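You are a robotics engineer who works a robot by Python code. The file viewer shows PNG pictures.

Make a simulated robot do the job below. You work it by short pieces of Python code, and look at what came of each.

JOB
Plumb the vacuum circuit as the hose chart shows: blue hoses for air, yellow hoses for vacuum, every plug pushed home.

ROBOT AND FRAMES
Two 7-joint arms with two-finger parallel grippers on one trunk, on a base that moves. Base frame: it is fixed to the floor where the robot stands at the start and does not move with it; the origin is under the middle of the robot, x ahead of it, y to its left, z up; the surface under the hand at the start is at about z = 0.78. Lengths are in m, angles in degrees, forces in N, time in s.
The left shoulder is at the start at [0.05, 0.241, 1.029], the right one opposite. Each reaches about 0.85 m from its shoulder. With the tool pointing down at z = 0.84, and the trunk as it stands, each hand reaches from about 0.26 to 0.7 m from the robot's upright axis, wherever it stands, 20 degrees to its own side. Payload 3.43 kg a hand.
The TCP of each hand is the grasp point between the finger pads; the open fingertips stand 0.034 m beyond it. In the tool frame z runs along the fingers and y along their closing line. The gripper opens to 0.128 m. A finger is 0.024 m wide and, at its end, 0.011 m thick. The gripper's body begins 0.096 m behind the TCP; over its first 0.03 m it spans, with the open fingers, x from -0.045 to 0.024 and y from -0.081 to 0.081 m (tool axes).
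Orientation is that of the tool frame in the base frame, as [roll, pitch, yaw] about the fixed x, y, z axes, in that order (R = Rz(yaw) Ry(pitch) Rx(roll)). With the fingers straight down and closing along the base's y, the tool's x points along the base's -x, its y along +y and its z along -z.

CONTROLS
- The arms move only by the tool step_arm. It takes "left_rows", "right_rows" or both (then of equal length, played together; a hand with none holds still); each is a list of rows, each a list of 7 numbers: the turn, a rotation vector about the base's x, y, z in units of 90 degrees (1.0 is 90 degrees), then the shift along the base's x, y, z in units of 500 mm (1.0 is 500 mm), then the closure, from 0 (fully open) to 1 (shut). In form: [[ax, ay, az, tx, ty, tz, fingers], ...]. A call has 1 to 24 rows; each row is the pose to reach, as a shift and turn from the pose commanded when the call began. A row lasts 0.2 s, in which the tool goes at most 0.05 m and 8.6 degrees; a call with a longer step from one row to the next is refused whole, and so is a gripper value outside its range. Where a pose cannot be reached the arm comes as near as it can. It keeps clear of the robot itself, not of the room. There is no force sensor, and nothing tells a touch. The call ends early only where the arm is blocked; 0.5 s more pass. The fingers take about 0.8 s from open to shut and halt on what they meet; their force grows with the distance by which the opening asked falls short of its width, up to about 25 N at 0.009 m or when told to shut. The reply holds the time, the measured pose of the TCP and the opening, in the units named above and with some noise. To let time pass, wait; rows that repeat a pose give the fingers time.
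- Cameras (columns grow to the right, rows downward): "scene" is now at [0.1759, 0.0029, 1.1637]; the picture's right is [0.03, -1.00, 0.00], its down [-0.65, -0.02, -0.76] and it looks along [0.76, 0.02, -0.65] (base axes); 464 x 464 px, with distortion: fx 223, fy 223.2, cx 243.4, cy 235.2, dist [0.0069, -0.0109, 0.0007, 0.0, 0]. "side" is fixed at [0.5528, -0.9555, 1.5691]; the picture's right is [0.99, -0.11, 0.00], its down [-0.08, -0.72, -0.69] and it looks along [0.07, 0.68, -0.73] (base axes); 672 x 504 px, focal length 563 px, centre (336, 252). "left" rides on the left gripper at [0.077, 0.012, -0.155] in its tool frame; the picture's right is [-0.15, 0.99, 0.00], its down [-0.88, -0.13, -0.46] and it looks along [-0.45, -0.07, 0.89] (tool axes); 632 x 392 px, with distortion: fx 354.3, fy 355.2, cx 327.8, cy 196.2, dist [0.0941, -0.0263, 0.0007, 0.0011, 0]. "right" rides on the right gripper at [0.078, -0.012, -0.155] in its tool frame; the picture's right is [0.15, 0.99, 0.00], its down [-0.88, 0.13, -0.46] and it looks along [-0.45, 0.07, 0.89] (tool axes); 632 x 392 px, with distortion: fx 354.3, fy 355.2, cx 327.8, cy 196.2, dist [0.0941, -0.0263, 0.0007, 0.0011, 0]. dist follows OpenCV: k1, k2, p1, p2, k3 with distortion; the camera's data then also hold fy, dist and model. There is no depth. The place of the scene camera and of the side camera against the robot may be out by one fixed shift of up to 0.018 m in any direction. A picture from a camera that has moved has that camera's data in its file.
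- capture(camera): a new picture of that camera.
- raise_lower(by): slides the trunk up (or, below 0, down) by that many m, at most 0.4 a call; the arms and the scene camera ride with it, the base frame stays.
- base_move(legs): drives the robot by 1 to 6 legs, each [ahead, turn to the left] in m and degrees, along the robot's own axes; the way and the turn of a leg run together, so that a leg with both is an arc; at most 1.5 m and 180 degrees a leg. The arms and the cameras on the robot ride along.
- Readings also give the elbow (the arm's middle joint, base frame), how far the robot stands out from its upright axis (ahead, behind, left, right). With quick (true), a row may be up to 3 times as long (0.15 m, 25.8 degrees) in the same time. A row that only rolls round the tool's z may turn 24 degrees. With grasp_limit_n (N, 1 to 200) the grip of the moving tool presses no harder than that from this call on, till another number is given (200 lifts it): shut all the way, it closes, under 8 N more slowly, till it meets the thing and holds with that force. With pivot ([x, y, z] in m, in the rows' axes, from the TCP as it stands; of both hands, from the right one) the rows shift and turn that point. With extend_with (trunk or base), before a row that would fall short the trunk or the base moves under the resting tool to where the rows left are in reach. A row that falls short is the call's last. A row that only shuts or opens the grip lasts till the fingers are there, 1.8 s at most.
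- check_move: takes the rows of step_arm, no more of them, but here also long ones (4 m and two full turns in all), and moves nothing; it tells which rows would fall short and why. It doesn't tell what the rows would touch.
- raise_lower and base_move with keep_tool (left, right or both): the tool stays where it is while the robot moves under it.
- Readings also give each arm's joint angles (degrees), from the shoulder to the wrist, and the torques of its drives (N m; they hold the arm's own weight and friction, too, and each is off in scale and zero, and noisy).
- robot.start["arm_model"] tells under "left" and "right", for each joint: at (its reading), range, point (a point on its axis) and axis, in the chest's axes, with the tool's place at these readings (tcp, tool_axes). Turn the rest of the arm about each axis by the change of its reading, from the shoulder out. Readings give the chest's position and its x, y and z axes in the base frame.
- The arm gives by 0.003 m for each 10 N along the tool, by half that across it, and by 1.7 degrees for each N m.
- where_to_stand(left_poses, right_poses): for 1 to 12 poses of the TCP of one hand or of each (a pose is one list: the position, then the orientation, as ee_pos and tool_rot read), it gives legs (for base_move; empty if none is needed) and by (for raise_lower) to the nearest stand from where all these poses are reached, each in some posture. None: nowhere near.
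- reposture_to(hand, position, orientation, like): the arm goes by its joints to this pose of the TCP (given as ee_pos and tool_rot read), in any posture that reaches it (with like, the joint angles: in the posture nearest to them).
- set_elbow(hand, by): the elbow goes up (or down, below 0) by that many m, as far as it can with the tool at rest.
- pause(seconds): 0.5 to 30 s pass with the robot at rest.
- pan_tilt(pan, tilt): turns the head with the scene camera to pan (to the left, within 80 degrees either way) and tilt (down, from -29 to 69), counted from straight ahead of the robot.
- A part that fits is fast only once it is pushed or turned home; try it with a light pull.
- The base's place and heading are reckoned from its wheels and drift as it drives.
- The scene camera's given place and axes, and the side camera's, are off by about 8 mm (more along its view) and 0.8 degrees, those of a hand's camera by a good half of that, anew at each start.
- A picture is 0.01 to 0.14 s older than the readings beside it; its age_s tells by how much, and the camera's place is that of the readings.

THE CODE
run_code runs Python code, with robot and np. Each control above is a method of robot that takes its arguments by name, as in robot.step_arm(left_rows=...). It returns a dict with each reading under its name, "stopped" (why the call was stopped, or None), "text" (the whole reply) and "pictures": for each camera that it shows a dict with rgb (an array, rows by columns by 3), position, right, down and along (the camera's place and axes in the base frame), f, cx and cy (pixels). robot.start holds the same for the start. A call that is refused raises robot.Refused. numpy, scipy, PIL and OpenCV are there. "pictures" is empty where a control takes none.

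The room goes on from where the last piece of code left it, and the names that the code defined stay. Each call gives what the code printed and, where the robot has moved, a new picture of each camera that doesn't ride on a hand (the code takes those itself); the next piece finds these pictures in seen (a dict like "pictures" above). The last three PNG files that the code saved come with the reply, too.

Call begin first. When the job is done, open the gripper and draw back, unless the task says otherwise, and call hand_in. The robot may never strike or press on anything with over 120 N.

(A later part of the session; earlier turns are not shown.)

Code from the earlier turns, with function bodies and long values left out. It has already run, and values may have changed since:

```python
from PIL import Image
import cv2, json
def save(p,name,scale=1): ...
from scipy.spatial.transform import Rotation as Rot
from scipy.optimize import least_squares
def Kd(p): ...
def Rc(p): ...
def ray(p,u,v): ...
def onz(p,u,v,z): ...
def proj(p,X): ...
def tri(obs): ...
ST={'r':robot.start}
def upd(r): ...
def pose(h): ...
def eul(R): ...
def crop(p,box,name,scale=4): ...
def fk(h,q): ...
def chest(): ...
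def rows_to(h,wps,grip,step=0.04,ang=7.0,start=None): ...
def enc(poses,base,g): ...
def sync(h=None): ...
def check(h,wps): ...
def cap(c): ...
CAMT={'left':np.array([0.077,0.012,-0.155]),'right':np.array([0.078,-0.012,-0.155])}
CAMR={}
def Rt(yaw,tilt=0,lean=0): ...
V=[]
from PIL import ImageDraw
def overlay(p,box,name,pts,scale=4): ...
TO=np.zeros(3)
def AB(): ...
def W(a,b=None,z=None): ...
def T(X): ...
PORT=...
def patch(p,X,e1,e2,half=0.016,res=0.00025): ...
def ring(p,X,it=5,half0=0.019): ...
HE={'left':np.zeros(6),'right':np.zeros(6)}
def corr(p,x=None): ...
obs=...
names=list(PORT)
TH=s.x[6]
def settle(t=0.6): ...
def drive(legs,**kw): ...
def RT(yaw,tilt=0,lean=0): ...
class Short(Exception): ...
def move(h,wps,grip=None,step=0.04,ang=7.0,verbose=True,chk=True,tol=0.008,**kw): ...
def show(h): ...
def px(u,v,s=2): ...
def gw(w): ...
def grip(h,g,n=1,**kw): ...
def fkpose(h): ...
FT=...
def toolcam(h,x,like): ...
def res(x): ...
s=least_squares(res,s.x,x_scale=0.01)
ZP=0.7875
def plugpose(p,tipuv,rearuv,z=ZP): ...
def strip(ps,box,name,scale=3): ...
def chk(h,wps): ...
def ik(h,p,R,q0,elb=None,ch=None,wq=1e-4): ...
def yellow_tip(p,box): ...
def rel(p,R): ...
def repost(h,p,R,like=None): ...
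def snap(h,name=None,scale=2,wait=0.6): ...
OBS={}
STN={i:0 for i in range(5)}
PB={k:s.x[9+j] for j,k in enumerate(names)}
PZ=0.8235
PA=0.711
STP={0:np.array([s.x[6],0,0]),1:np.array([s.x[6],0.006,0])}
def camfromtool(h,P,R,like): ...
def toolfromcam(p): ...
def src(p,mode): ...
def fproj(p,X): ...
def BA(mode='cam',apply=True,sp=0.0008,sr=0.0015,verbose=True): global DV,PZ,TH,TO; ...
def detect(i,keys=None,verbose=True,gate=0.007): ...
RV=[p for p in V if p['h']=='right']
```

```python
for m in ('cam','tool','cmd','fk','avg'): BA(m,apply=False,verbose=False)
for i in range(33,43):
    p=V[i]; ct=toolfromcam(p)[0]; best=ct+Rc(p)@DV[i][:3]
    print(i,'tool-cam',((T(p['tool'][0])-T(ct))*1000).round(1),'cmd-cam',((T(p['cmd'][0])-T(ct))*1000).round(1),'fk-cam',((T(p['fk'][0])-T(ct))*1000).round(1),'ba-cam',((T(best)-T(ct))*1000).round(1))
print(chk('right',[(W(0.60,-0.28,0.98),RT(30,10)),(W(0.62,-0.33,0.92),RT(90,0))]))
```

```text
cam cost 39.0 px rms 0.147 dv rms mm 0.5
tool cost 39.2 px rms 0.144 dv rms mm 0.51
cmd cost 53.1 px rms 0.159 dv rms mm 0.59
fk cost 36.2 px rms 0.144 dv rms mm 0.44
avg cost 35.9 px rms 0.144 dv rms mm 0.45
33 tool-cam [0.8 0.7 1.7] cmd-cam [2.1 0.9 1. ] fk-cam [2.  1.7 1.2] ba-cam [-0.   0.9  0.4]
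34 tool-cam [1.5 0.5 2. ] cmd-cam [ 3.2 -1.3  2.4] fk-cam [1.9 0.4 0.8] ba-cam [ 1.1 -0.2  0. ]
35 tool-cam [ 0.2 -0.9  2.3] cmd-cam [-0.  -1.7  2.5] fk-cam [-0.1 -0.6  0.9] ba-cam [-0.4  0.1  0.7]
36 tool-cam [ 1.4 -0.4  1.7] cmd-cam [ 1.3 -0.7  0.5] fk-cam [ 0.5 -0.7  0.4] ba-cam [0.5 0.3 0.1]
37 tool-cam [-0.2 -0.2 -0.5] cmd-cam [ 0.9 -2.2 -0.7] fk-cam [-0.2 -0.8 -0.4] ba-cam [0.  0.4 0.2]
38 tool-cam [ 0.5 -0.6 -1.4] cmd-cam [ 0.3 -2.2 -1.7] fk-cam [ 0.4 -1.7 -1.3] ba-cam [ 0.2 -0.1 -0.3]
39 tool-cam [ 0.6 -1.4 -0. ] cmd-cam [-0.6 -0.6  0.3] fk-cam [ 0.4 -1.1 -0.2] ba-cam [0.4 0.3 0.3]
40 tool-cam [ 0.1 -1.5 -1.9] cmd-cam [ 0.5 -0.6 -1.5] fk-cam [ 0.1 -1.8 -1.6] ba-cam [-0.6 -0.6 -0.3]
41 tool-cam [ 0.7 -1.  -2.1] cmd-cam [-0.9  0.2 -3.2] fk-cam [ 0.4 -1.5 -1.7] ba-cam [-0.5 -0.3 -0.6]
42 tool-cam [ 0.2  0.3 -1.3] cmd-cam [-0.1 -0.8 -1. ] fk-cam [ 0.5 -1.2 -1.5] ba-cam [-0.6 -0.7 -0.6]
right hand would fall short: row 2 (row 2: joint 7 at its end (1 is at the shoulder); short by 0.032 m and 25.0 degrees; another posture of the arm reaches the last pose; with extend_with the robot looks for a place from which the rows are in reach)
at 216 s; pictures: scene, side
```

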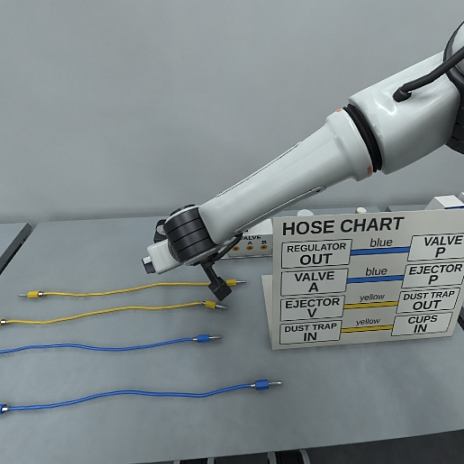

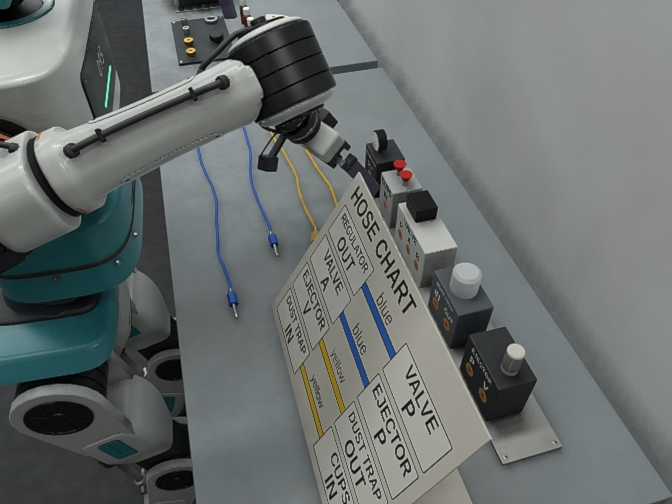

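```python
from scipy.spatial import cKDTree
def boxpts(lo,hi,d=0.008):
    g=[np.linspace(l,h,max(2,int(np.ceil((h-l)/d))+1)) for l,h in zip(lo,hi)]
    G=np.stack(np.meshgrid(*g,indexing='ij'),-1).reshape(-1,3)
    m=((np.isclose(G,lo))|(np.isclose(G,hi))).any(1); return G[m]
ch=[]
for t in np.linspace(0,1,60):
    for b_ in np.linspace(-0.418,-0.85,87): ch.append([0.455+t*(0.607-0.455),b_,0.78+t*0.262])
for b_ in (-0.51,-0.765):
    for t in np.linspace(0,1,40):
        for u in np.linspace(0,1,15):
            front=np.array([0.455+t*0.13,b_,0.78+t*0.225]); back=np.array([0.632-t*0.047,b_,0.78+t*0.225]); ch.append(front+(back-front)*u)
CHT=cKDTree(np.array(ch))
mods=[boxpts([0.711,b0,0.785],[0.772,b1,0.877]) for b0,b1 in ((-0.205,-0.137),(-0.293,-0.239),(-0.453,-0.328),(-0.588,-0.492),(-0.718,-0.622))]
mods+=[boxpts([0.72,-0.195,0.877],[0.75,-0.147,0.93]),boxpts([0.728,-0.295,0.877],[0.755,-0.237,0.905]),boxpts([0.72,-0.38,0.877],[0.765,-0.335,0.905]),boxpts([0.72,-0.562,0.877],[0.765,-0.518,0.915]),boxpts([0.73,-0.705,0.877],[0.755,-0.68,0.92])]
MDT=cKDTree(np.vstack(mods))
def TT(X):
    A,B=AB(); X=np.atleast_2d(X)-TO; return np.c_[X@A,X@B,X[:,2]]
def armpts(h,P,R,elb,w):
    parts={}
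    wr=P+R.apply([0,0,-0.236]); t=np.linspace(0,1,25)[:,None]
    parts['fore']=(wr+(elb-wr)*t,0.038+0.025*t[:,0])
    parts['wrist']=(wr[None],np.array([0.05]))
    parts['neck']=(P+R.apply(np.c_[np.zeros(8),np.zeros(8),np.linspace(-0.23,-0.165,8)]),np.full(8,0.04))
    b=np.vstack([boxpts([-0.024,-0.07,-0.15],[0.024,0.07,-0.096]),boxpts([-0.045,-0.02,-0.145],[-0.024,0.02,-0.096])]); parts['body']=(P+R.apply(b),np.zeros(len(b)))
    cy=CAMT[h][1]; b=np.array([[0.087,cy,-0.168],[0.06,cy*0.7,-0.18]]); parts['cam']=(P+R.apply(b),np.array([0.022,0.012]))
    b=np.vstack([boxpts([-0.012,w/2,-0.096],[0.012,w/2+0.014,0.034]),boxpts([-0.012,-w/2-0.014,-0.096],[0.012,-w/2,0.034])]); parts['fing']=(P+R.apply(b),np.zeros(len(b)))
    return parts
def clear(h,P=None,R=None,elb=None,w=None):
    if P is None: P,R=pose(h)
    if elb is None: elb=np.array(ST['r'][h+'_elbow'])
    if w is None: w=ST['r'][h+'_gripper_width']
    o={}
    for k,(X,r_) in armpts(h,P,R,elb,w).items():
        X=TT(X); o[k]=int(1000*(CHT.query(X)[0]-r_).min())
        if k in('body','fing','cam'): o[k+'_m']=int(1000*(MDT.query(X)[0]-r_).min())
    return {k:v for k,v in o.items() if v<60}
for nm,P,R in (('pick',W(0.622,-0.345,0.815),RT(90)),('pre',W(0.622,-0.28,0.87),RT(90)),('eV',W(0.662,-0.692,0.85),RT(180)),('eVin',W(0.698,-0.692,0.85),RT(180)),('dIN',W(0.662,-0.518,0.85),RT(180)),('hi',W(0.675,-0.518,0.93),RT(180))):
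  for ez in (1.5,1.25):
    q,e,J=ik('right',P,R,np.array([110,20,-130,70,-70,70,60.]),elb=W(0.4,-0.65,ez))
    print(nm,q.round(0),round(e,4),T(J[3]).round(3),clear('right',P,R,J[3],0.03))
```

```text
pick [ 104.  -13. -147.   71.  -45.   44.  144.] 0.0 [ 0.482 -0.511  1.259] {'fore': 21, 'wrist': 25, 'neck': 34, 'body': 49, 'body_m': 28, 'cam': 30}
pick [  91.   -1. -123.   71.  -77.   59.  155.] 0.0 [ 0.494 -0.573  1.2  ] {'fore': 5, 'wrist': 25, 'neck': 34, 'body': 49, 'body_m': 28, 'cam': 30}
pre [ 108.  -21. -143.   64.  -38.   52.  144.] 0.0 [ 0.466 -0.472  1.277] {'cam': 35}
pre [  92.   -8. -113.   64.  -78.   70.  156.] 0.0 [ 0.49  -0.531  1.205] {'cam': 35}
eV [ 107.   34. -147.   76.  -58.   51.   19.] 0.0 [ 0.43  -0.756  1.266] {'fore': 28, 'wrist': 20, 'neck': 15, 'body': 32, 'body_m': 51, 'fing': 50, 'fing_m': 37}
eV [ 107.   34. -147.   76.  -58.   51.   19.] 0.0 [ 0.43  -0.756  1.266] {'fore': 28, 'wrist': 20, 'neck': 15, 'body': 32, 'body_m': 51, 'fing': 50, 'fing_m': 37}
eVin [ 103.   28. -147.   63.  -50.   54.   12.] 0.0 [ 0.45  -0.73   1.251] {'fore': 44, 'wrist': 51, 'neck': 51, 'body_m': 27, 'fing_m': 1}
eVin [ 103.   28. -147.   63.  -50.   54.   12.] 0.0 [ 0.45  -0.73   1.251] {'fore': 44, 'wrist': 51, 'neck': 51, 'body_m': 27, 'fing_m': 1}
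dIN [ 108.   12. -147.   79.  -52.   46.   39.] 0.0 [ 0.475 -0.647  1.284] {'fore': 31, 'wrist': 20, 'neck': 15, 'body': 19, 'body_m': 46, 'fing': 26, 'fing_m': 37}
dIN [ 104.   17. -138.   79.  -63.   52.   43.] 0.0 [ 0.473 -0.672  1.262] {'fore': 30, 'wrist': 20, 'neck': 15, 'body': 19, 'body_m': 46, 'fing': 26, 'fing_m': 37}
hi [ 118.   12. -147.   79.  -44.   54.   34.] 0.0 [ 0.458 -0.645  1.331] {'neck': 46, 'body': 23, 'fing': 54, 'fing_m': 30}
hi [ 107.   22. -125.   79.  -67.   66.   43.] 0.0 [ 0.46  -0.696  1.279] {'neck': 46, 'body': 23, 'fing': 54, 'fing_m': 30}
at 216 s; pictures: none, as the robot has not moved
```

```python
from scipy.optimize import minimize
def cmask(p,col):
    f=p['rgb'].astype(float); S=f.sum(2)+20
    v=((f[...,0]+f[...,1])/2-f[...,2])/S if col=='y' else (f[...,2]-f[...,0])/S
    return np.clip((v-(0.05 if col=='y' else 0.10))/0.12,0,1)
def hexpts(c,d,roll=0):
    d=d/np.linalg.norm(d); s_=np.cross([0,0,1],d); s_/=np.linalg.norm(s_); u=np.cross(d,s_)
    t=np.radians(np.arange(6)*60+roll); ring_=0.0087*(np.cos(t)[:,None]*s_+np.sin(t)[:,None]*u)
    return np.vstack([c+ring_+0.013*d,c+ring_-0.013*d])
def findplug(p,col,guess,ang,name=None,z=ZP,rad=0.035):
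    pc=corr(p); M=cmask(p,col); A,B=AB()
    g=np.arange(-rad-0.02,rad+0.02,0.001); G=W(guess[0],guess[1],z)+g[None,:,None]*A+g[:,None,None]*B
    uv=fproj(pc,G.reshape(-1,3)).reshape(len(g),len(g),2).astype(np.float32)
    m=cv2.remap(M.astype(np.float32),uv[...,0],uv[...,1],cv2.INTER_LINEAR)
    dt=cv2.distanceTransform((m>0.5).astype(np.uint8),cv2.DIST_L2,5); dt=cv2.GaussianBlur(dt,(0,0),2)*((g[None,:]**2+g[:,None]**2)<rad**2)
    j,i=np.unravel_index(dt.argmax(),dt.shape); c0=np.array([guess[0]+g[i],guess[1]+g[j]])
    u0,v0=fproj(pc,W(c0[0],c0[1],z))[0]; hw=45; x0,y0=int(max(0,u0-hw)),int(max(0,v0-hw)); sub=M[y0:y0+2*hw,x0:x0+2*hw]; SS=4
    subU=cv2.resize(sub.astype(np.float32),None,fx=SS,fy=SS,interpolation=cv2.INTER_CUBIC)-0.5
    def poly(x):
        t=np.radians(x[2]); d=np.cos(t)*A+np.sin(t)*B
        return cv2.convexHull((((fproj(pc,hexpts(W(x[0]/1000,x[1]/1000,z),d))-[x0,y0]+0.5)*SS-0.5)*16).astype(np.int32))
    def cost(x):
        im=np.zeros(subU.shape,np.uint8); cv2.fillConvexPoly(im,poly(x),255,cv2.LINE_AA,4); return -(im/255.*subU).sum()
    best=None
    for da in (-30,0,30):
        xs=np.r_[c0*1000,ang+da]; s=minimize(cost,xs,method='Nelder-Mead',options=dict(initial_simplex=np.vstack([xs,xs+np.diag([2,2,10])]),xatol=0.05,fatol=0.5))
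        if best is None or s.fun<best.fun: best=s
    x=best.x; c=np.array([x[0]/1000,x[1]/1000,z]); t=np.radians(x[2]); d=np.cos(t)*A+np.sin(t)*B
    print('plug',c,'ang',round(x[2],1))
    if name:
        box=(int(u0-70),int(v0-70),int(u0+70),int(v0+70))
        overlay(pc,box,name,{'':np.vstack([hexpts(W(c),d),W(c)+0.043*d,W(c)-0.023*d])},5)
    return c,x[2]
move('right',[(W(0.56,-0.30,1.02),RT(0,15)),(W(0.50,-0.42,1.12),RT(-30,0))])
r=upd(robot.set_elbow(hand='left',by=0.06)); show('left')
move('left',[(W(0.60,0.16,1.0),RT(-70,0)),(W(0.625,0.177,0.88),RT(-90,0))],grip=gw(0.04))
p=snap('left'); c,ang=findplug(p,'y',[0.625,0.177],90,'a.png')
```

```text
right t 218.1 T [ 0.4983 -0.4202  1.121 ] w 0.1278 err mm [-1.7 -0.2  1. ] deg [ 0.  -0.2 -0. ] q [130.8, 25.0, -105.6, 109.7, -54.4, 81.8, -76.2] elb [ 0.401 -0.701  1.389]
left t 221.5 T [0.5217 0.1006 1.1207] w 0.1279 err mm [2.8 1.3 0.7] deg [ 0.3  0.2 -0.1] q [31.3, 100.9, -9.8, 110.3, 108.3, -97.2, -7.6] elb [0.213 0.211 1.26 ]
left t 224.5 T [0.6247 0.1768 0.8804] w 0.0399 err mm [-0.3 -0.2  0.4] deg [-0.2 -0.2 -0. ] q [-59.1, 117.1, 25.5, 76.7, 115.0, -59.1, -87.9] elb [0.359 0.168 1.264]
view 43
plug [0.6224 0.1781 0.7875] ang 90.6
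at 225 s; pictures: scene, side, a.png
```

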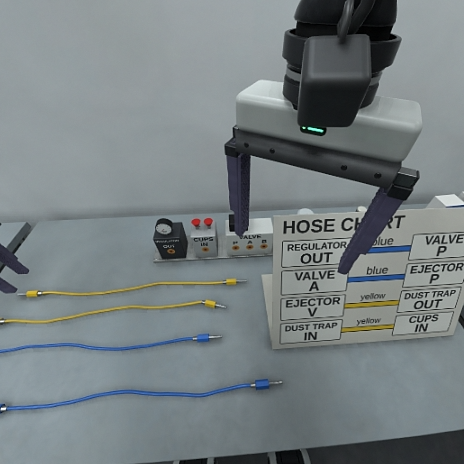

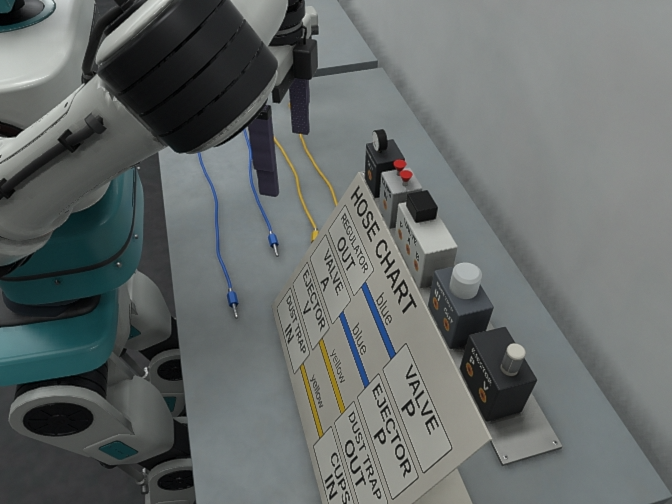

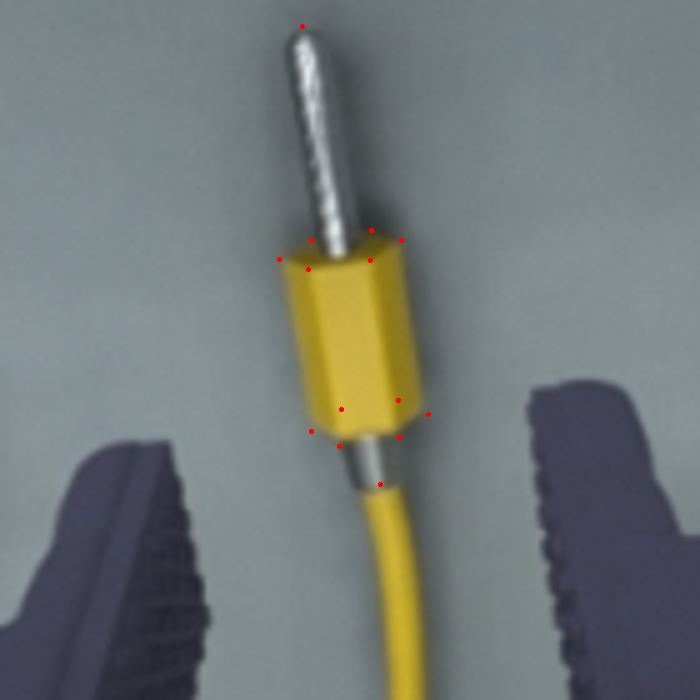

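```python
ZP=0.787
def hexpts(c,d,roll=0):
    d=d/np.linalg.norm(d); s_=np.cross([0,0,1],d); s_/=np.linalg.norm(s_); u=np.cross(d,s_)
    t=np.radians(np.arange(6)*60+roll); ring_=0.0082*(np.cos(t)[:,None]*s_+np.sin(t)[:,None]*u)
    return np.vstack([c+ring_+0.0125*d,c+ring_-0.0125*d])
R_=RT(ang-180)
move('left',[(W(c[0],c[1],0.83),R_),(W(c[0],c[1],0.8145),R_)],step=0.015)
grip('left',1.0)
move('left',[(W(c[0],c[1]+0.005,0.819),R_),(W(0.635,0.258,0.819),R_),(W(0.635,0.26,0.8155),R_)],step=0.008)
grip('left',gw(0.035))
move('left',[(W(0.635,0.26,0.90),R_),(W(0.56,0.16,1.05),RT(-70,10))],step=0.03)
repost('left',W(0.52,0.05,1.10),RT(-50,10),like=[115,50,-103,110,100,-85,20])
```

```text
left t 226.8 T [0.6235 0.1801 0.815 ] w 0.0399 err mm [1.1 2.  0.5] deg [-0.2 -0.  -0. ] q [-66.8, 135.7, 0.1, 70.9, 154.3, -39.2, -107.8] elb [0.431 0.11  1.276]
left t 227.7 T [0.6231 0.1786 0.8153] w 0.0155 err mm [0.8 0.5 0.8] deg [-0.2 -0.1 -0.1] q [-66.8, 135.7, 0.2, 71.1, 154.2, -39.0, -107.6] elb [0.431 0.11  1.276]
Traceback (most recent call last):
  File "code52", line 10, in <module>
    move('left',[(W(c[0],c[1]+0.005,0.819),R_),(W(0.635,0.258,0.819),R_),(W(0.635,0.26,0.8155),R_)],step=0.008)
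    ~~~~^^^^^^^^^^^^^^^^^^^^^^^^^^^^^^^^^^^^^^^^^^^^^^^^^^^^^^^^^^^^^^^^^^^^^^^^^^^^^^^^^^^^^^^^^^^^^^^^^^^^^^^
  File "code17", line 10, in move
    if 'every row is in reach' not in c['text']: raise Short('check: '+c['text'])
                                                 ^^^^^^^^^^^^^^^^^^^^^^^^^^^^^^^^
Short: check: left hand would fall short: row 2, 3 (row 2: joint 1 at its end (1 is at the shoulder); short by 0.067 m and 0.0 degrees; another posture of the arm reaches the last pose; with extend_with the robot looks for a place from which the rows are in reach)
at 228 s; pictures: scene, side
```

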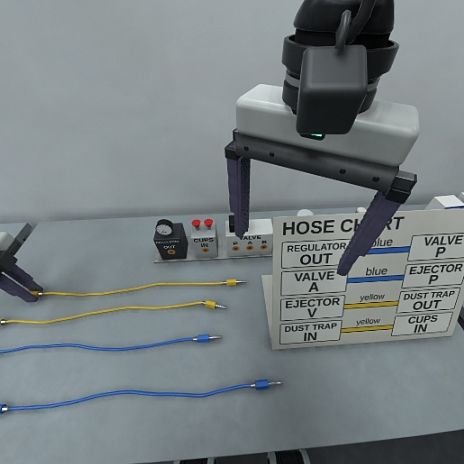

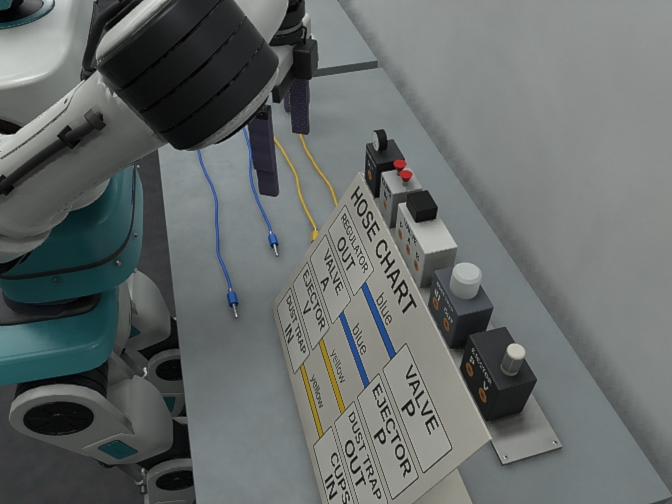

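```python
grip('left',gw(0.04))
move('left',[(W(c[0],c[1],0.90),R_),(W(0.58,0.12,1.02),RT(-80,10))],step=0.03)
q,e,J=ik('left',W(0.58,0.12,1.02),RT(-80,10),np.array([110,50,-110,90,100,-75,-30.])); print(q,e)
repost('left',W(0.58,0.12,1.02),RT(-80,10),like=q)
move('left',[(W(c[0],c[1],0.88),R_)])
p=snap('left'); c,ang=findplug(p,'y',c,90); R_=RT(ang-180)
print(chk('left',[(W(c[0],c[1],0.8145),R_),(W(0.635,0.26,0.8155),R_)]))
```

```text
left t 228.5 T [0.623  0.1786 0.8152] w 0.0395 err mm [0.7 0.5 0.7] deg [-0.2 -0.1 -0. ] q [-66.8, 135.7, 0.2, 71.1, 154.2, -39.0, -107.6] elb [0.431 0.11  1.276]
left t 230.7 T [0.5793 0.1199 1.0219] w 0.0395 err mm [-0.7 -0.1  1.9] deg [ 0.  -0.1 -0. ] q [-17.1, 127.1, -8.0, 93.7, 138.6, -62.6, -83.9] elb [0.297 0.152 1.371]
[ 114.4857   83.4717 -107.8528   93.4426  102.3128  -92.3519  -66.4681] 3.9866415081828694e-08
None
left t 236.1 T [0.5802 0.1199 1.0197] w 0.0395 err mm [ 0.2 -0.1 -0.3] deg [-0.1 -0.3 -0.2] q [93.8, 83.9, -85.3, 93.6, 100.3, -94.2, -66.3] elb [0.278 0.209 1.209]
left t 237.5 T [0.6211 0.1788 0.8793] w 0.0395 err mm [-1.2  0.7 -0.7] deg [-0.   0.1 -0. ] q [78.7, 73.7, -91.6, 76.9, 89.7, -77.2, -83.0] elb [0.329 0.194 1.182]
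view 44
plug [0.6234 0.1789 0.7875] ang 90.5
every row is in reach
at 238 s; pictures: scene, side
```

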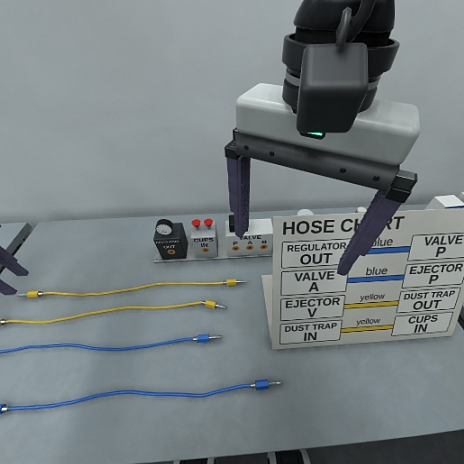

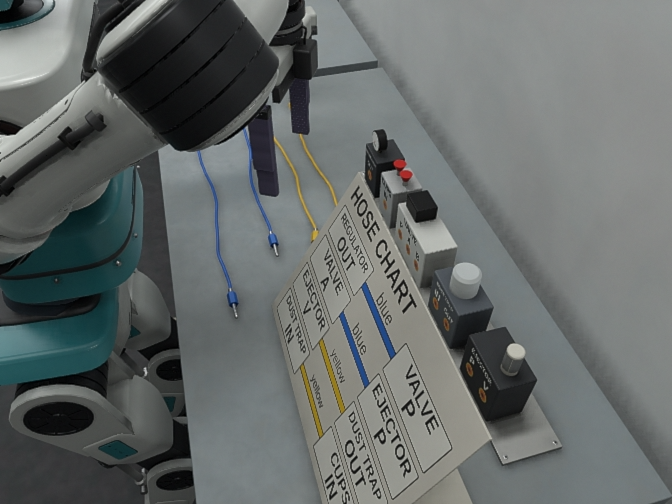

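```python
move('left',[(W(c[0],c[1],0.83),R_),(W(c[0],c[1],0.8145),R_)],step=0.015)
grip('left',1.0)
move('left',[(W(c[0],c[1]+0.005,0.819),R_),(W(0.635,0.258,0.819),R_),(W(0.635,0.26,0.8155),R_)],step=0.008)
grip('left',gw(0.035))
move('left',[(W(0.635,0.26,0.89),R_),(W(0.56,0.10,0.98),RT(-70,10))],step=0.03)
w=[(W(0.50,-0.30,1.10),RT(-100)),(W(0.50,-0.25,1.05),RT(-180)),(W(0.54,-0.22,0.98),RT(-265))]
print(chk('right',w))
```

```text
left t 239.6 T [0.6239 0.1775 0.8137] w 0.0395 err mm [ 0.5 -1.3 -0.8] deg [0.  0.  0.1] q [75.6, 69.8, -98.7, 71.7, 92.3, -67.3, -84.4] elb [0.346 0.183 1.166]
left t 240.3 T [0.6239 0.1775 0.8135] w 0.0158 err mm [ 0.5 -1.3 -1. ] deg [0.  0.  0.1] q [75.6, 69.7, -98.7, 71.6, 92.3, -67.3, -84.5] elb [0.347 0.184 1.163]
left t 243.1 T [0.6347 0.2592 0.8161] w 0.0157 err mm [-0.3 -0.8  0.6] deg [0.  0.  0.1] q [72.4, 64.9, -94.7, 48.4, 98.4, -69.6, -104.0] elb [0.366 0.169 1.15 ]
left t 243.9 T [0.6346 0.2591 0.8161] w 0.0348 err mm [-0.4 -0.9  0.6] deg [0.  0.  0.1] q [72.4, 65.0, -94.7, 48.5, 98.4, -69.6, -104.0] elb [0.366 0.169 1.15 ]
left t 246.4 T [0.5605 0.1009 0.9802] w 0.0348 err mm [0.5 0.9 0.2] deg [0.2 0.  0.3] q [83.9, 88.5, -82.6, 103.5, 97.7, -85.1, -51.9] elb [0.255 0.215 1.208]
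right hand would fall short: row 3 (row 3: joint 7 at its end (1 is at the shoulder); short by 0.006 m and 18.0 degrees; another posture of the arm reaches the last pose; with extend_with the robot looks for a place from which the rows are in reach)
at 246 s; pictures: scene, side
```

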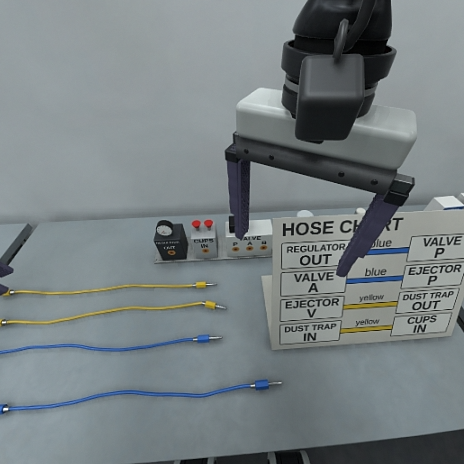

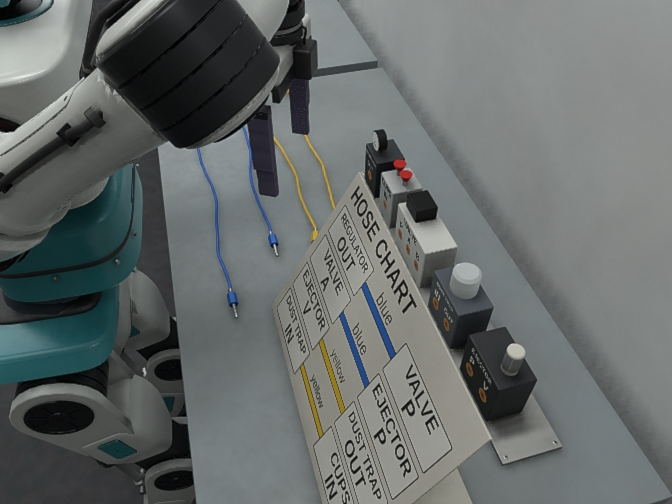

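```python
w=[(W(0.52,-0.30,1.10),RT(-100)),(W(0.58,-0.26,1.02),RT(-180)),(W(0.62,-0.26,0.93),RT(-230)),(W(0.622,-0.262,0.88),RT(-270)),(W(0.622,-0.262,0.815),RT(-270))]
print(chk('right',w))
move('right',w[:3],grip=gw(0.04)); print(clear('right'))
```

```text
right hand would fall short: row 3, 4, 5 (row 3: joint 7 at its end (1 is at the shoulder); short by 0.022 m and 68.0 degrees; another posture of the arm reaches the last pose; with extend_with the robot looks for a place from which the rows are in reach)
Traceback (most recent call last):
  File "code55", line 4, in <module>
    move('right',w[:3],grip=gw(0.04)); print(clear('right'))
    ~~~~^^^^^^^^^^^^^^^^^^^^^^^^^^^^^
  File "code17", line 10, in move
    if 'every row is in reach' not in c['text']: raise Short('check: '+c['text'])
                                                 ^^^^^^^^^^^^^^^^^^^^^^^^^^^^^^^^
Short: check: right hand would fall short: row 3 (row 3: joint 7 at its end (1 is at the shoulder); short by 0.022 m and 68.0 degrees; another posture of the arm reaches the last pose; with extend_with the robot looks for a place from which the rows are in reach)
at 246 s; pictures: scene, side
```

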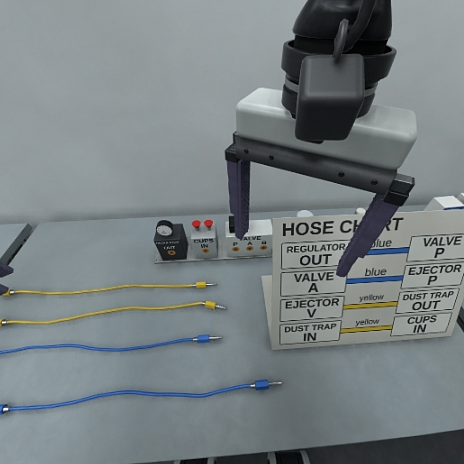

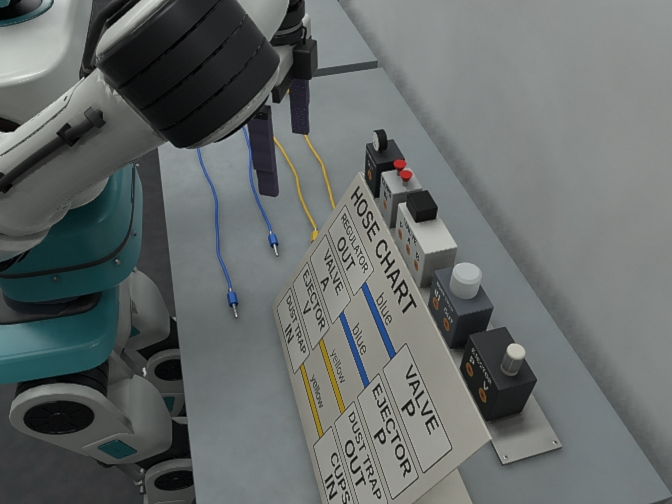

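```python
move('right',w[:2],grip=gw(0.04)); print(clear('right'))
print(chk('right',w[2:]))
move('right',w[2]); print(clear('right'))
```

```text
right t 251.4 T [ 0.5801 -0.2602  1.018 ] w 0.0396 err mm [ 0.1 -0.2 -2. ] deg [-0.2  0.1 -0. ] q [122.2, -12.4, -121.8, 73.6, -45.3, 68.4, 64.4] elb [ 0.444 -0.506  1.351]
{}
every row is in reach
right t 253.5 T [ 0.6196 -0.2608  0.9296] w 0.0396 err mm [-0.4 -0.8 -0.4] deg [-0.2  0.1  0.3] q [103.8, -13.4, -120.2, 62.6, -61.0, 68.5, 113.4] elb [ 0.477 -0.503  1.269]
{}
at 253 s; pictures: scene, side
```

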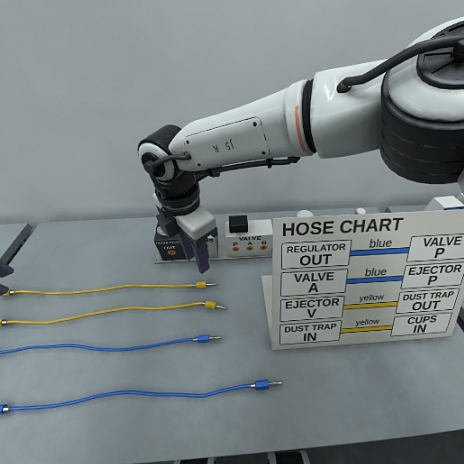

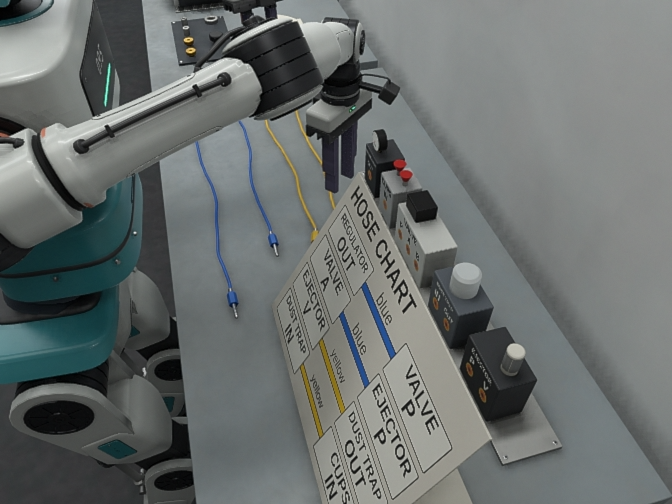

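```python
move('right',w[3]); print(clear('right'))
p=snap('right','b.png'); c,ang=findplug(p,'y',[0.625,-0.262],-90,'a.png',z=ZP)
```

```text
right t 255.1 T [ 0.6226 -0.26    0.8795] w 0.0396 err mm [ 0.6  2.  -0.5] deg [-0.3  0.1 -0.1] q [97.3, -14.2, -121.5, 59.8, -65.3, 66.1, 153.5] elb [ 0.483 -0.501  1.234]
{'cam': 55, 'fing_m': 54}
view 45
plug [ 0.625  -0.2534  0.787 ] ang -90.0
at 256 s; pictures: scene, side, b.png, a.png
```

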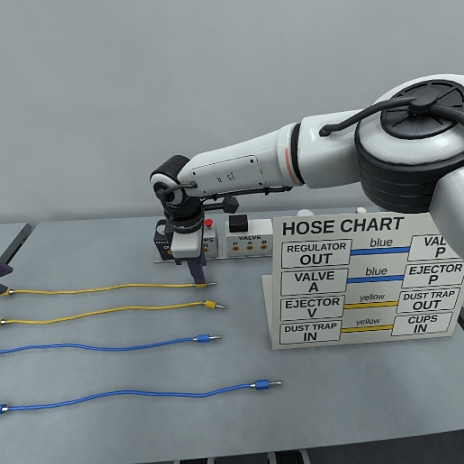

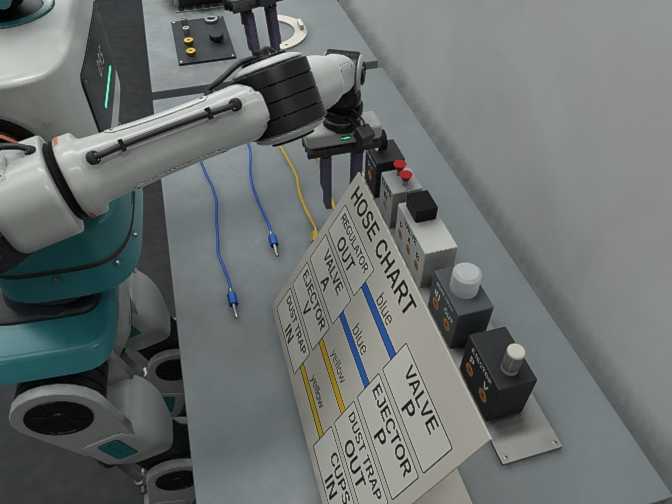

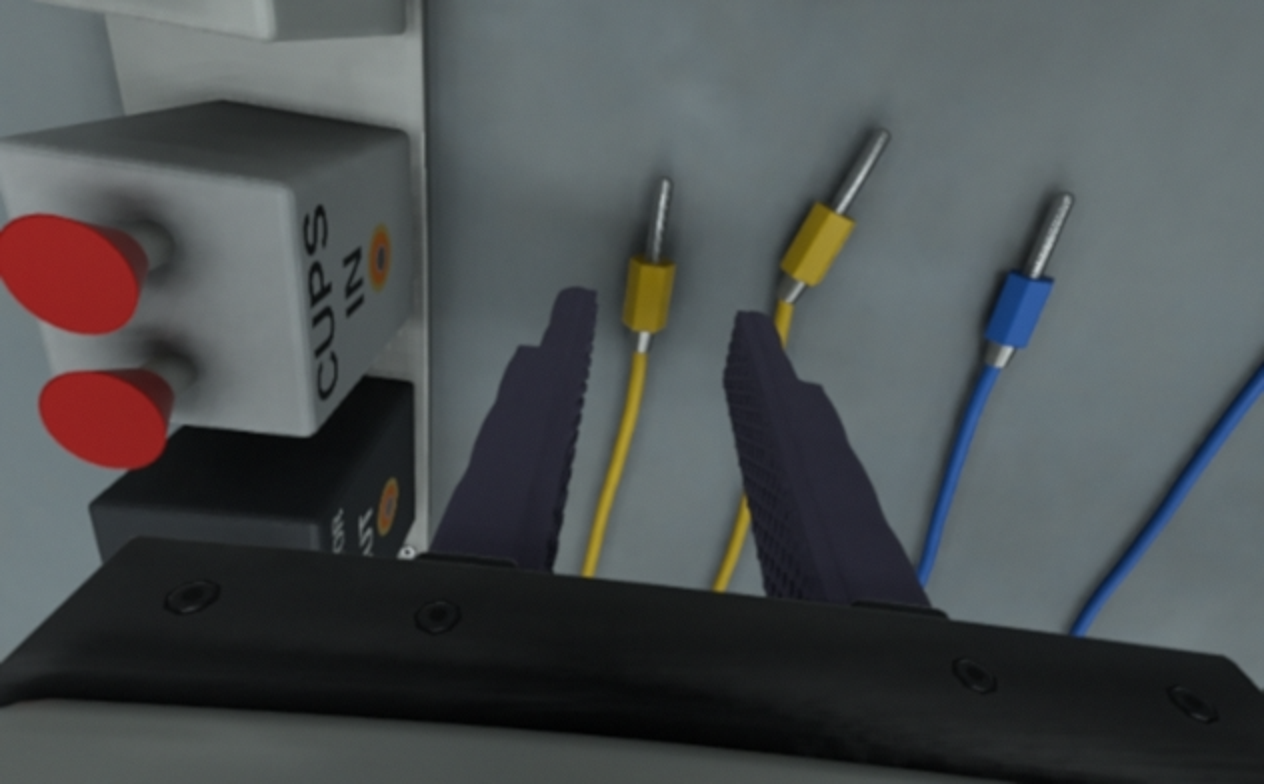

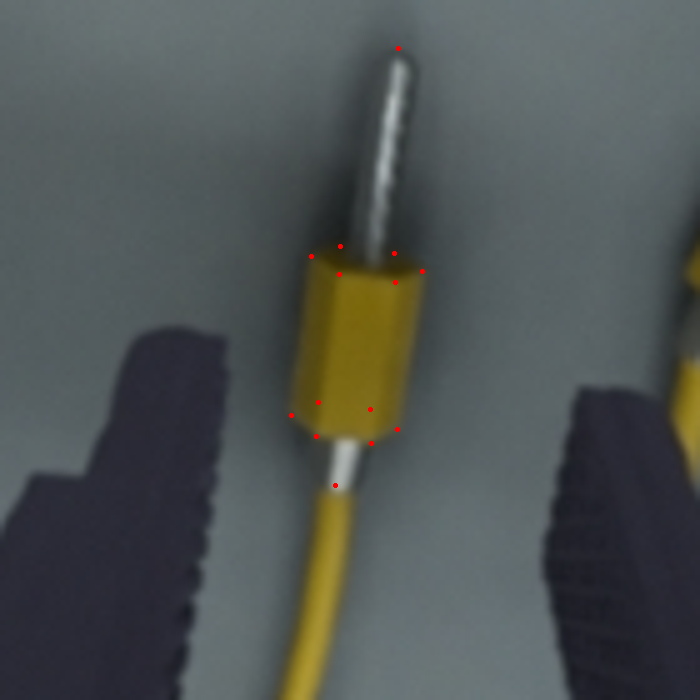

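```python
def best(h):
    a=pose(h); b=fkpose(h); return (a[0]+b[0])/2, Rot.concatenate([a[1],b[1]]).mean()
def pick(h,c,ang,opt='B',back=0.0025,z=0.8135,lift=0.835):
    t=np.radians(ang); g=np.array(c[:2])-back*np.array([np.cos(t),np.sin(t)]); R=RT(ang+180 if opt=='B' else ang)
    move(h,[(W(g[0],g[1],0.835),R)],step=0.015,verbose=False); print(clear(h))
    move(h,[(W(g[0],g[1],0.818),R)],step=0.008,verbose=False); e=T(best(h)[0])-[g[0],g[1],0.818]; print('err',e*1000)
    g=g-e[:2]*0.7
    move(h,[(W(g[0],g[1],z),R)],step=0.003); ps=[snap(h,wait=0)]
    grip(h,1.0); ps.append(snap(h,wait=0))
    move(h,[(W(g[0],g[1],lift),R)],step=0.004); ps.append(snap(h,wait=0)); print(clear(h))
    strip(ps,(280,85,380,230),'a.png',5)
pick('right',c,ang)
```

```text
{'body_m': 39, 'fing_m': 51}
err [ 0.1854 -0.776   0.271 ]
right t 258.8 T [ 0.6255 -0.2495  0.8135] w 0.0396 err mm [0.7 0.9 0. ] deg [-0.3  0.1  0. ] q [86.1, -17.4, -120.0, 50.0, -73.3, 66.0, 151.4] elb [ 0.48  -0.484  1.167]
view 46
right t 259.6 T [ 0.6257 -0.2494  0.8134] w 0.0155 err mm [ 0.8  1.  -0.1] deg [-0.2  0.1  0. ] q [86.2, -17.3, -120.1, 50.2, -73.4, 65.8, 151.6] elb [ 0.48  -0.484  1.167]
view 47
right t 261.2 T [ 0.6257 -0.2508  0.835 ] w 0.0155 err mm [ 0.9 -0.5  0. ] deg [-0.3  0.1  0. ] q [88.9, -16.5, -118.8, 52.4, -72.5, 67.4, 152.3] elb [ 0.479 -0.488  1.182]
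view 48
{'body_m': 39}
at 261 s; pictures: scene, side, a.png
```

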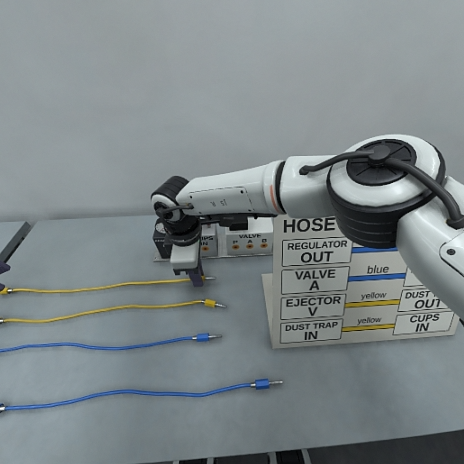

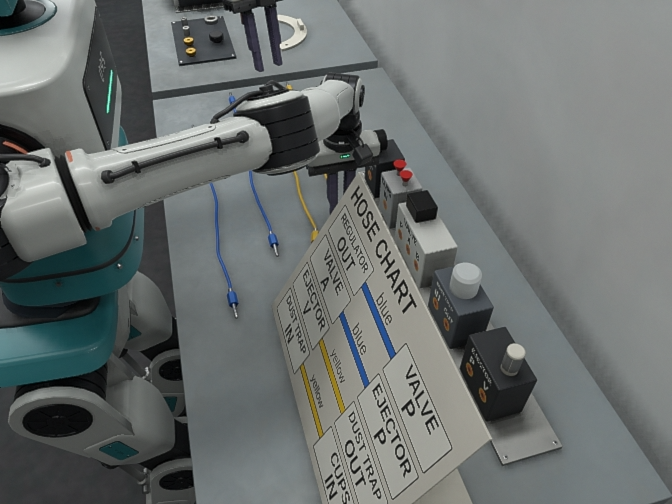

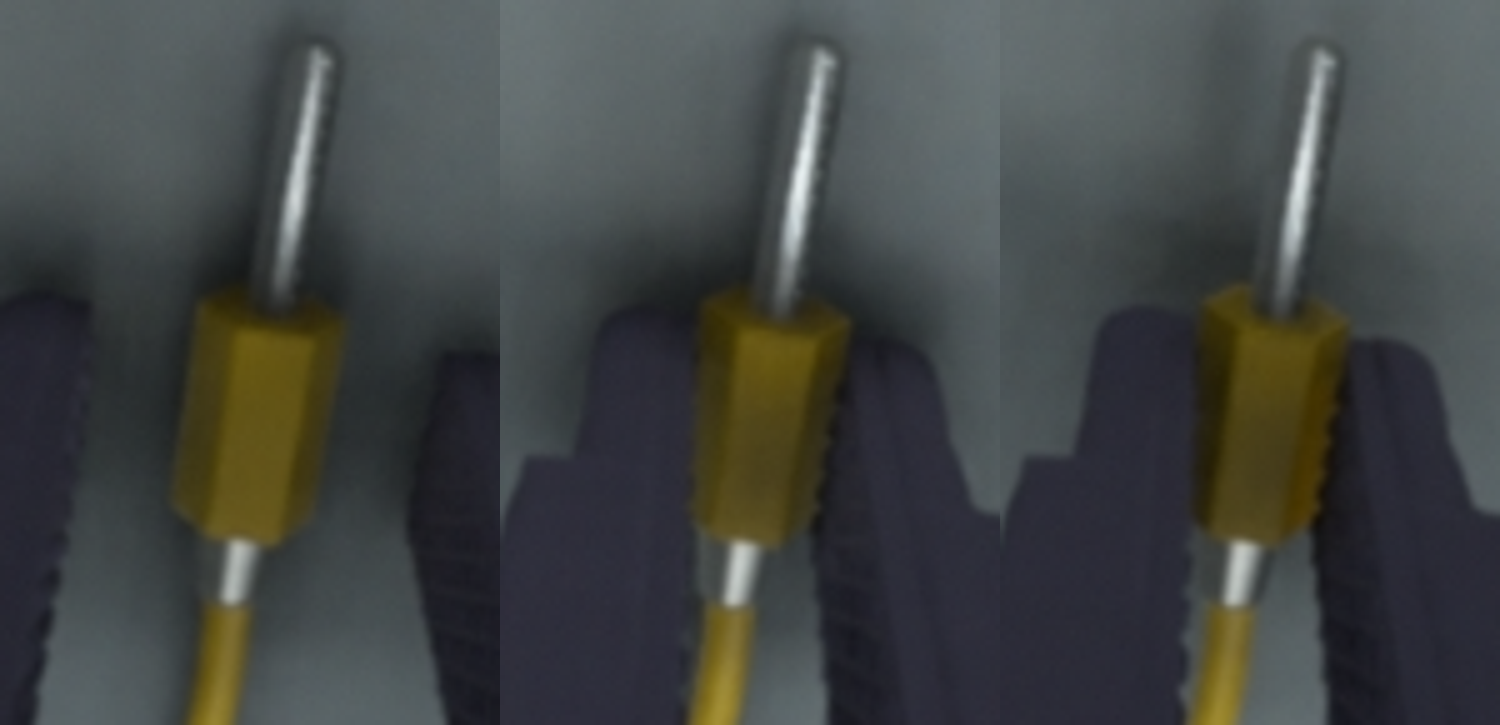

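```python
move('right',[(W(0.63,-0.28,0.865),RT(-250)),(W(0.645,-0.33,0.865),RT(-180))],step=0.008,ang=3); print(clear('right'))
w=[(W(0.56,0.02,0.97),RT(-70,35)),(W(0.60,-0.10,0.89),RT(-80,55))]
move('left',w,grip=gw(0.09)); print(clear('left'))
pL=snap('left','a.png'); pR=snap('right','b.png')
```

```text
right t 268.2 T [ 0.6457 -0.3293  0.8658] w 0.0156 err mm [0.7 0.7 0.8] deg [ 0.  -0.   0.2] q [91.8, -0.9, -112.6, 66.3, -78.8, 70.2, 61.7] elb [ 0.492 -0.569  1.197]
{'fore': 44, 'neck': 56, 'body': 31, 'fing_m': 53}
left t 270.3 T [ 0.6012 -0.1013  0.89  ] w 0.0903 err mm [ 1.2 -1.3  0. ] deg [ 0.2 -0.1 -0.2] q [79.5, 73.6, -110.2, 95.4, 152.3, -44.4, -98.9] elb [0.327 0.195 1.174]
{'fing_m': 47}
view 49
view 50
at 271 s; pictures: scene, side, a.png, b.png
```

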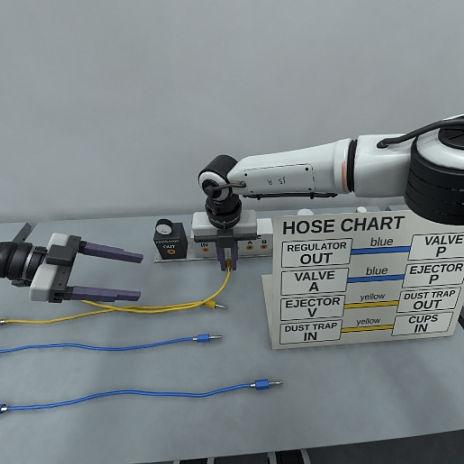

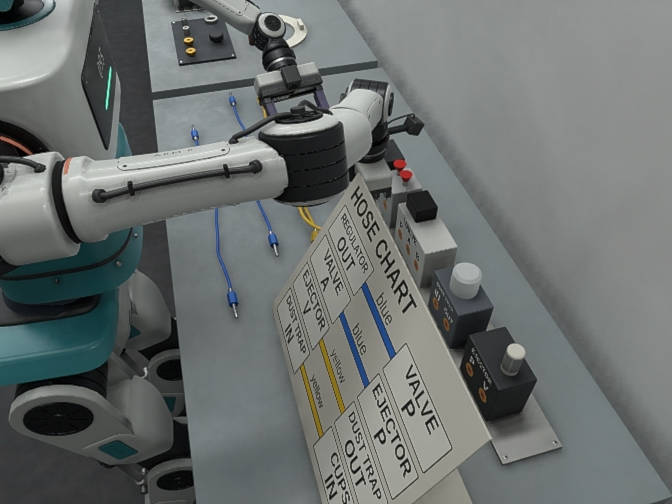

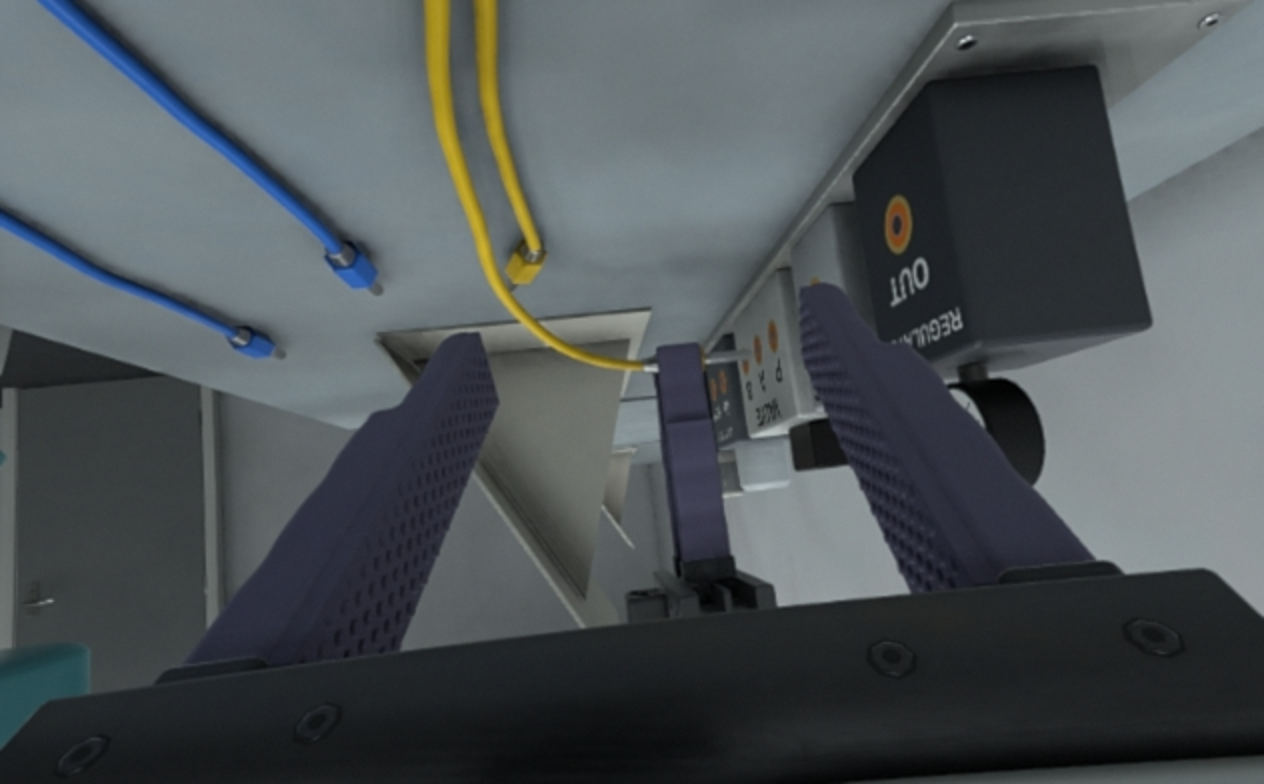

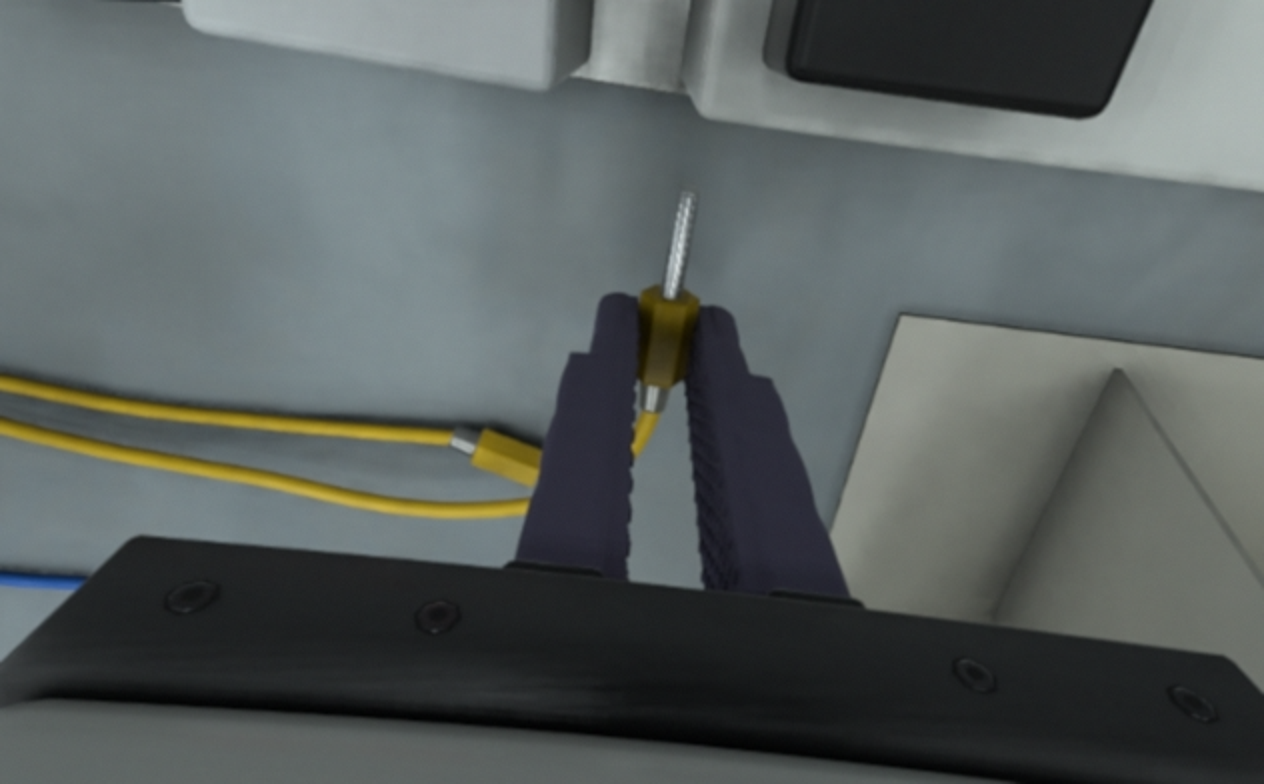

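```python
def gridcrop(p,box,name,scale=10,pts=None,flip=False):
    im=Image.fromarray(p['rgb']).crop(box); im=im.resize((im.width*scale,im.height*scale),Image.BICUBIC)
    a=np.array(im).astype(float); lo,hi=np.percentile(a,[0.5,99.8]); im=Image.fromarray(np.clip((a-lo)/(hi-lo)*255,0,255).astype(np.uint8)); dr=ImageDraw.Draw(im)
    for u in range(box[0]//10*10+10,box[2],10): x=(u+0.5-box[0])*scale; dr.line([x,0,x,8],fill=(0,255,0)); dr.text((x+2,8),str(u),fill=(0,255,0))
    for v in range(box[1]//10*10+10,box[3],10): y=(v+0.5-box[1])*scale; dr.line([0,y,8,y],fill=(0,255,0)); dr.text((10,y-5),str(v),fill=(0,255,0))
    for k,X in (pts or {}).items():
        for u,v in fproj(corr(p),np.array(X)):
            u=(u+0.5-box[0])*scale; v=(v+0.5-box[1])*scale; dr.ellipse([u-2,v-2,u+2,v+2],fill=(255,0,0) if k!='port' else (0,255,255))
    im.save(name)
def stempts(P,R,tip,d=np.array([1.,0,0])):
    return np.array([P+R.apply(tip-d*s_) for s_ in (0,0.0035,0.015,0.03)])
TIP=np.array([0.045,0,0.0265])
P,R=best('right')
gridcrop(pL,(310,150,400,210),'a.png',12,{'s':stempts(P,R,TIP),'port':[W(PORT[k]) for k in('vP','vA','vB','dIN','dOUT')]})
Pc,Rc_=toolfromcam(pR)
gridcrop(pR,(300,85,375,215),'b.png',8,{'s':stempts(Pc,Rc_,TIP),'port':hexpts(Pc+Rc_.apply(TIP-[0.0425,0,0]),Rc_.apply([1,0,0]))})
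```

```text
at 271 s; pictures: a.png, b.png
```

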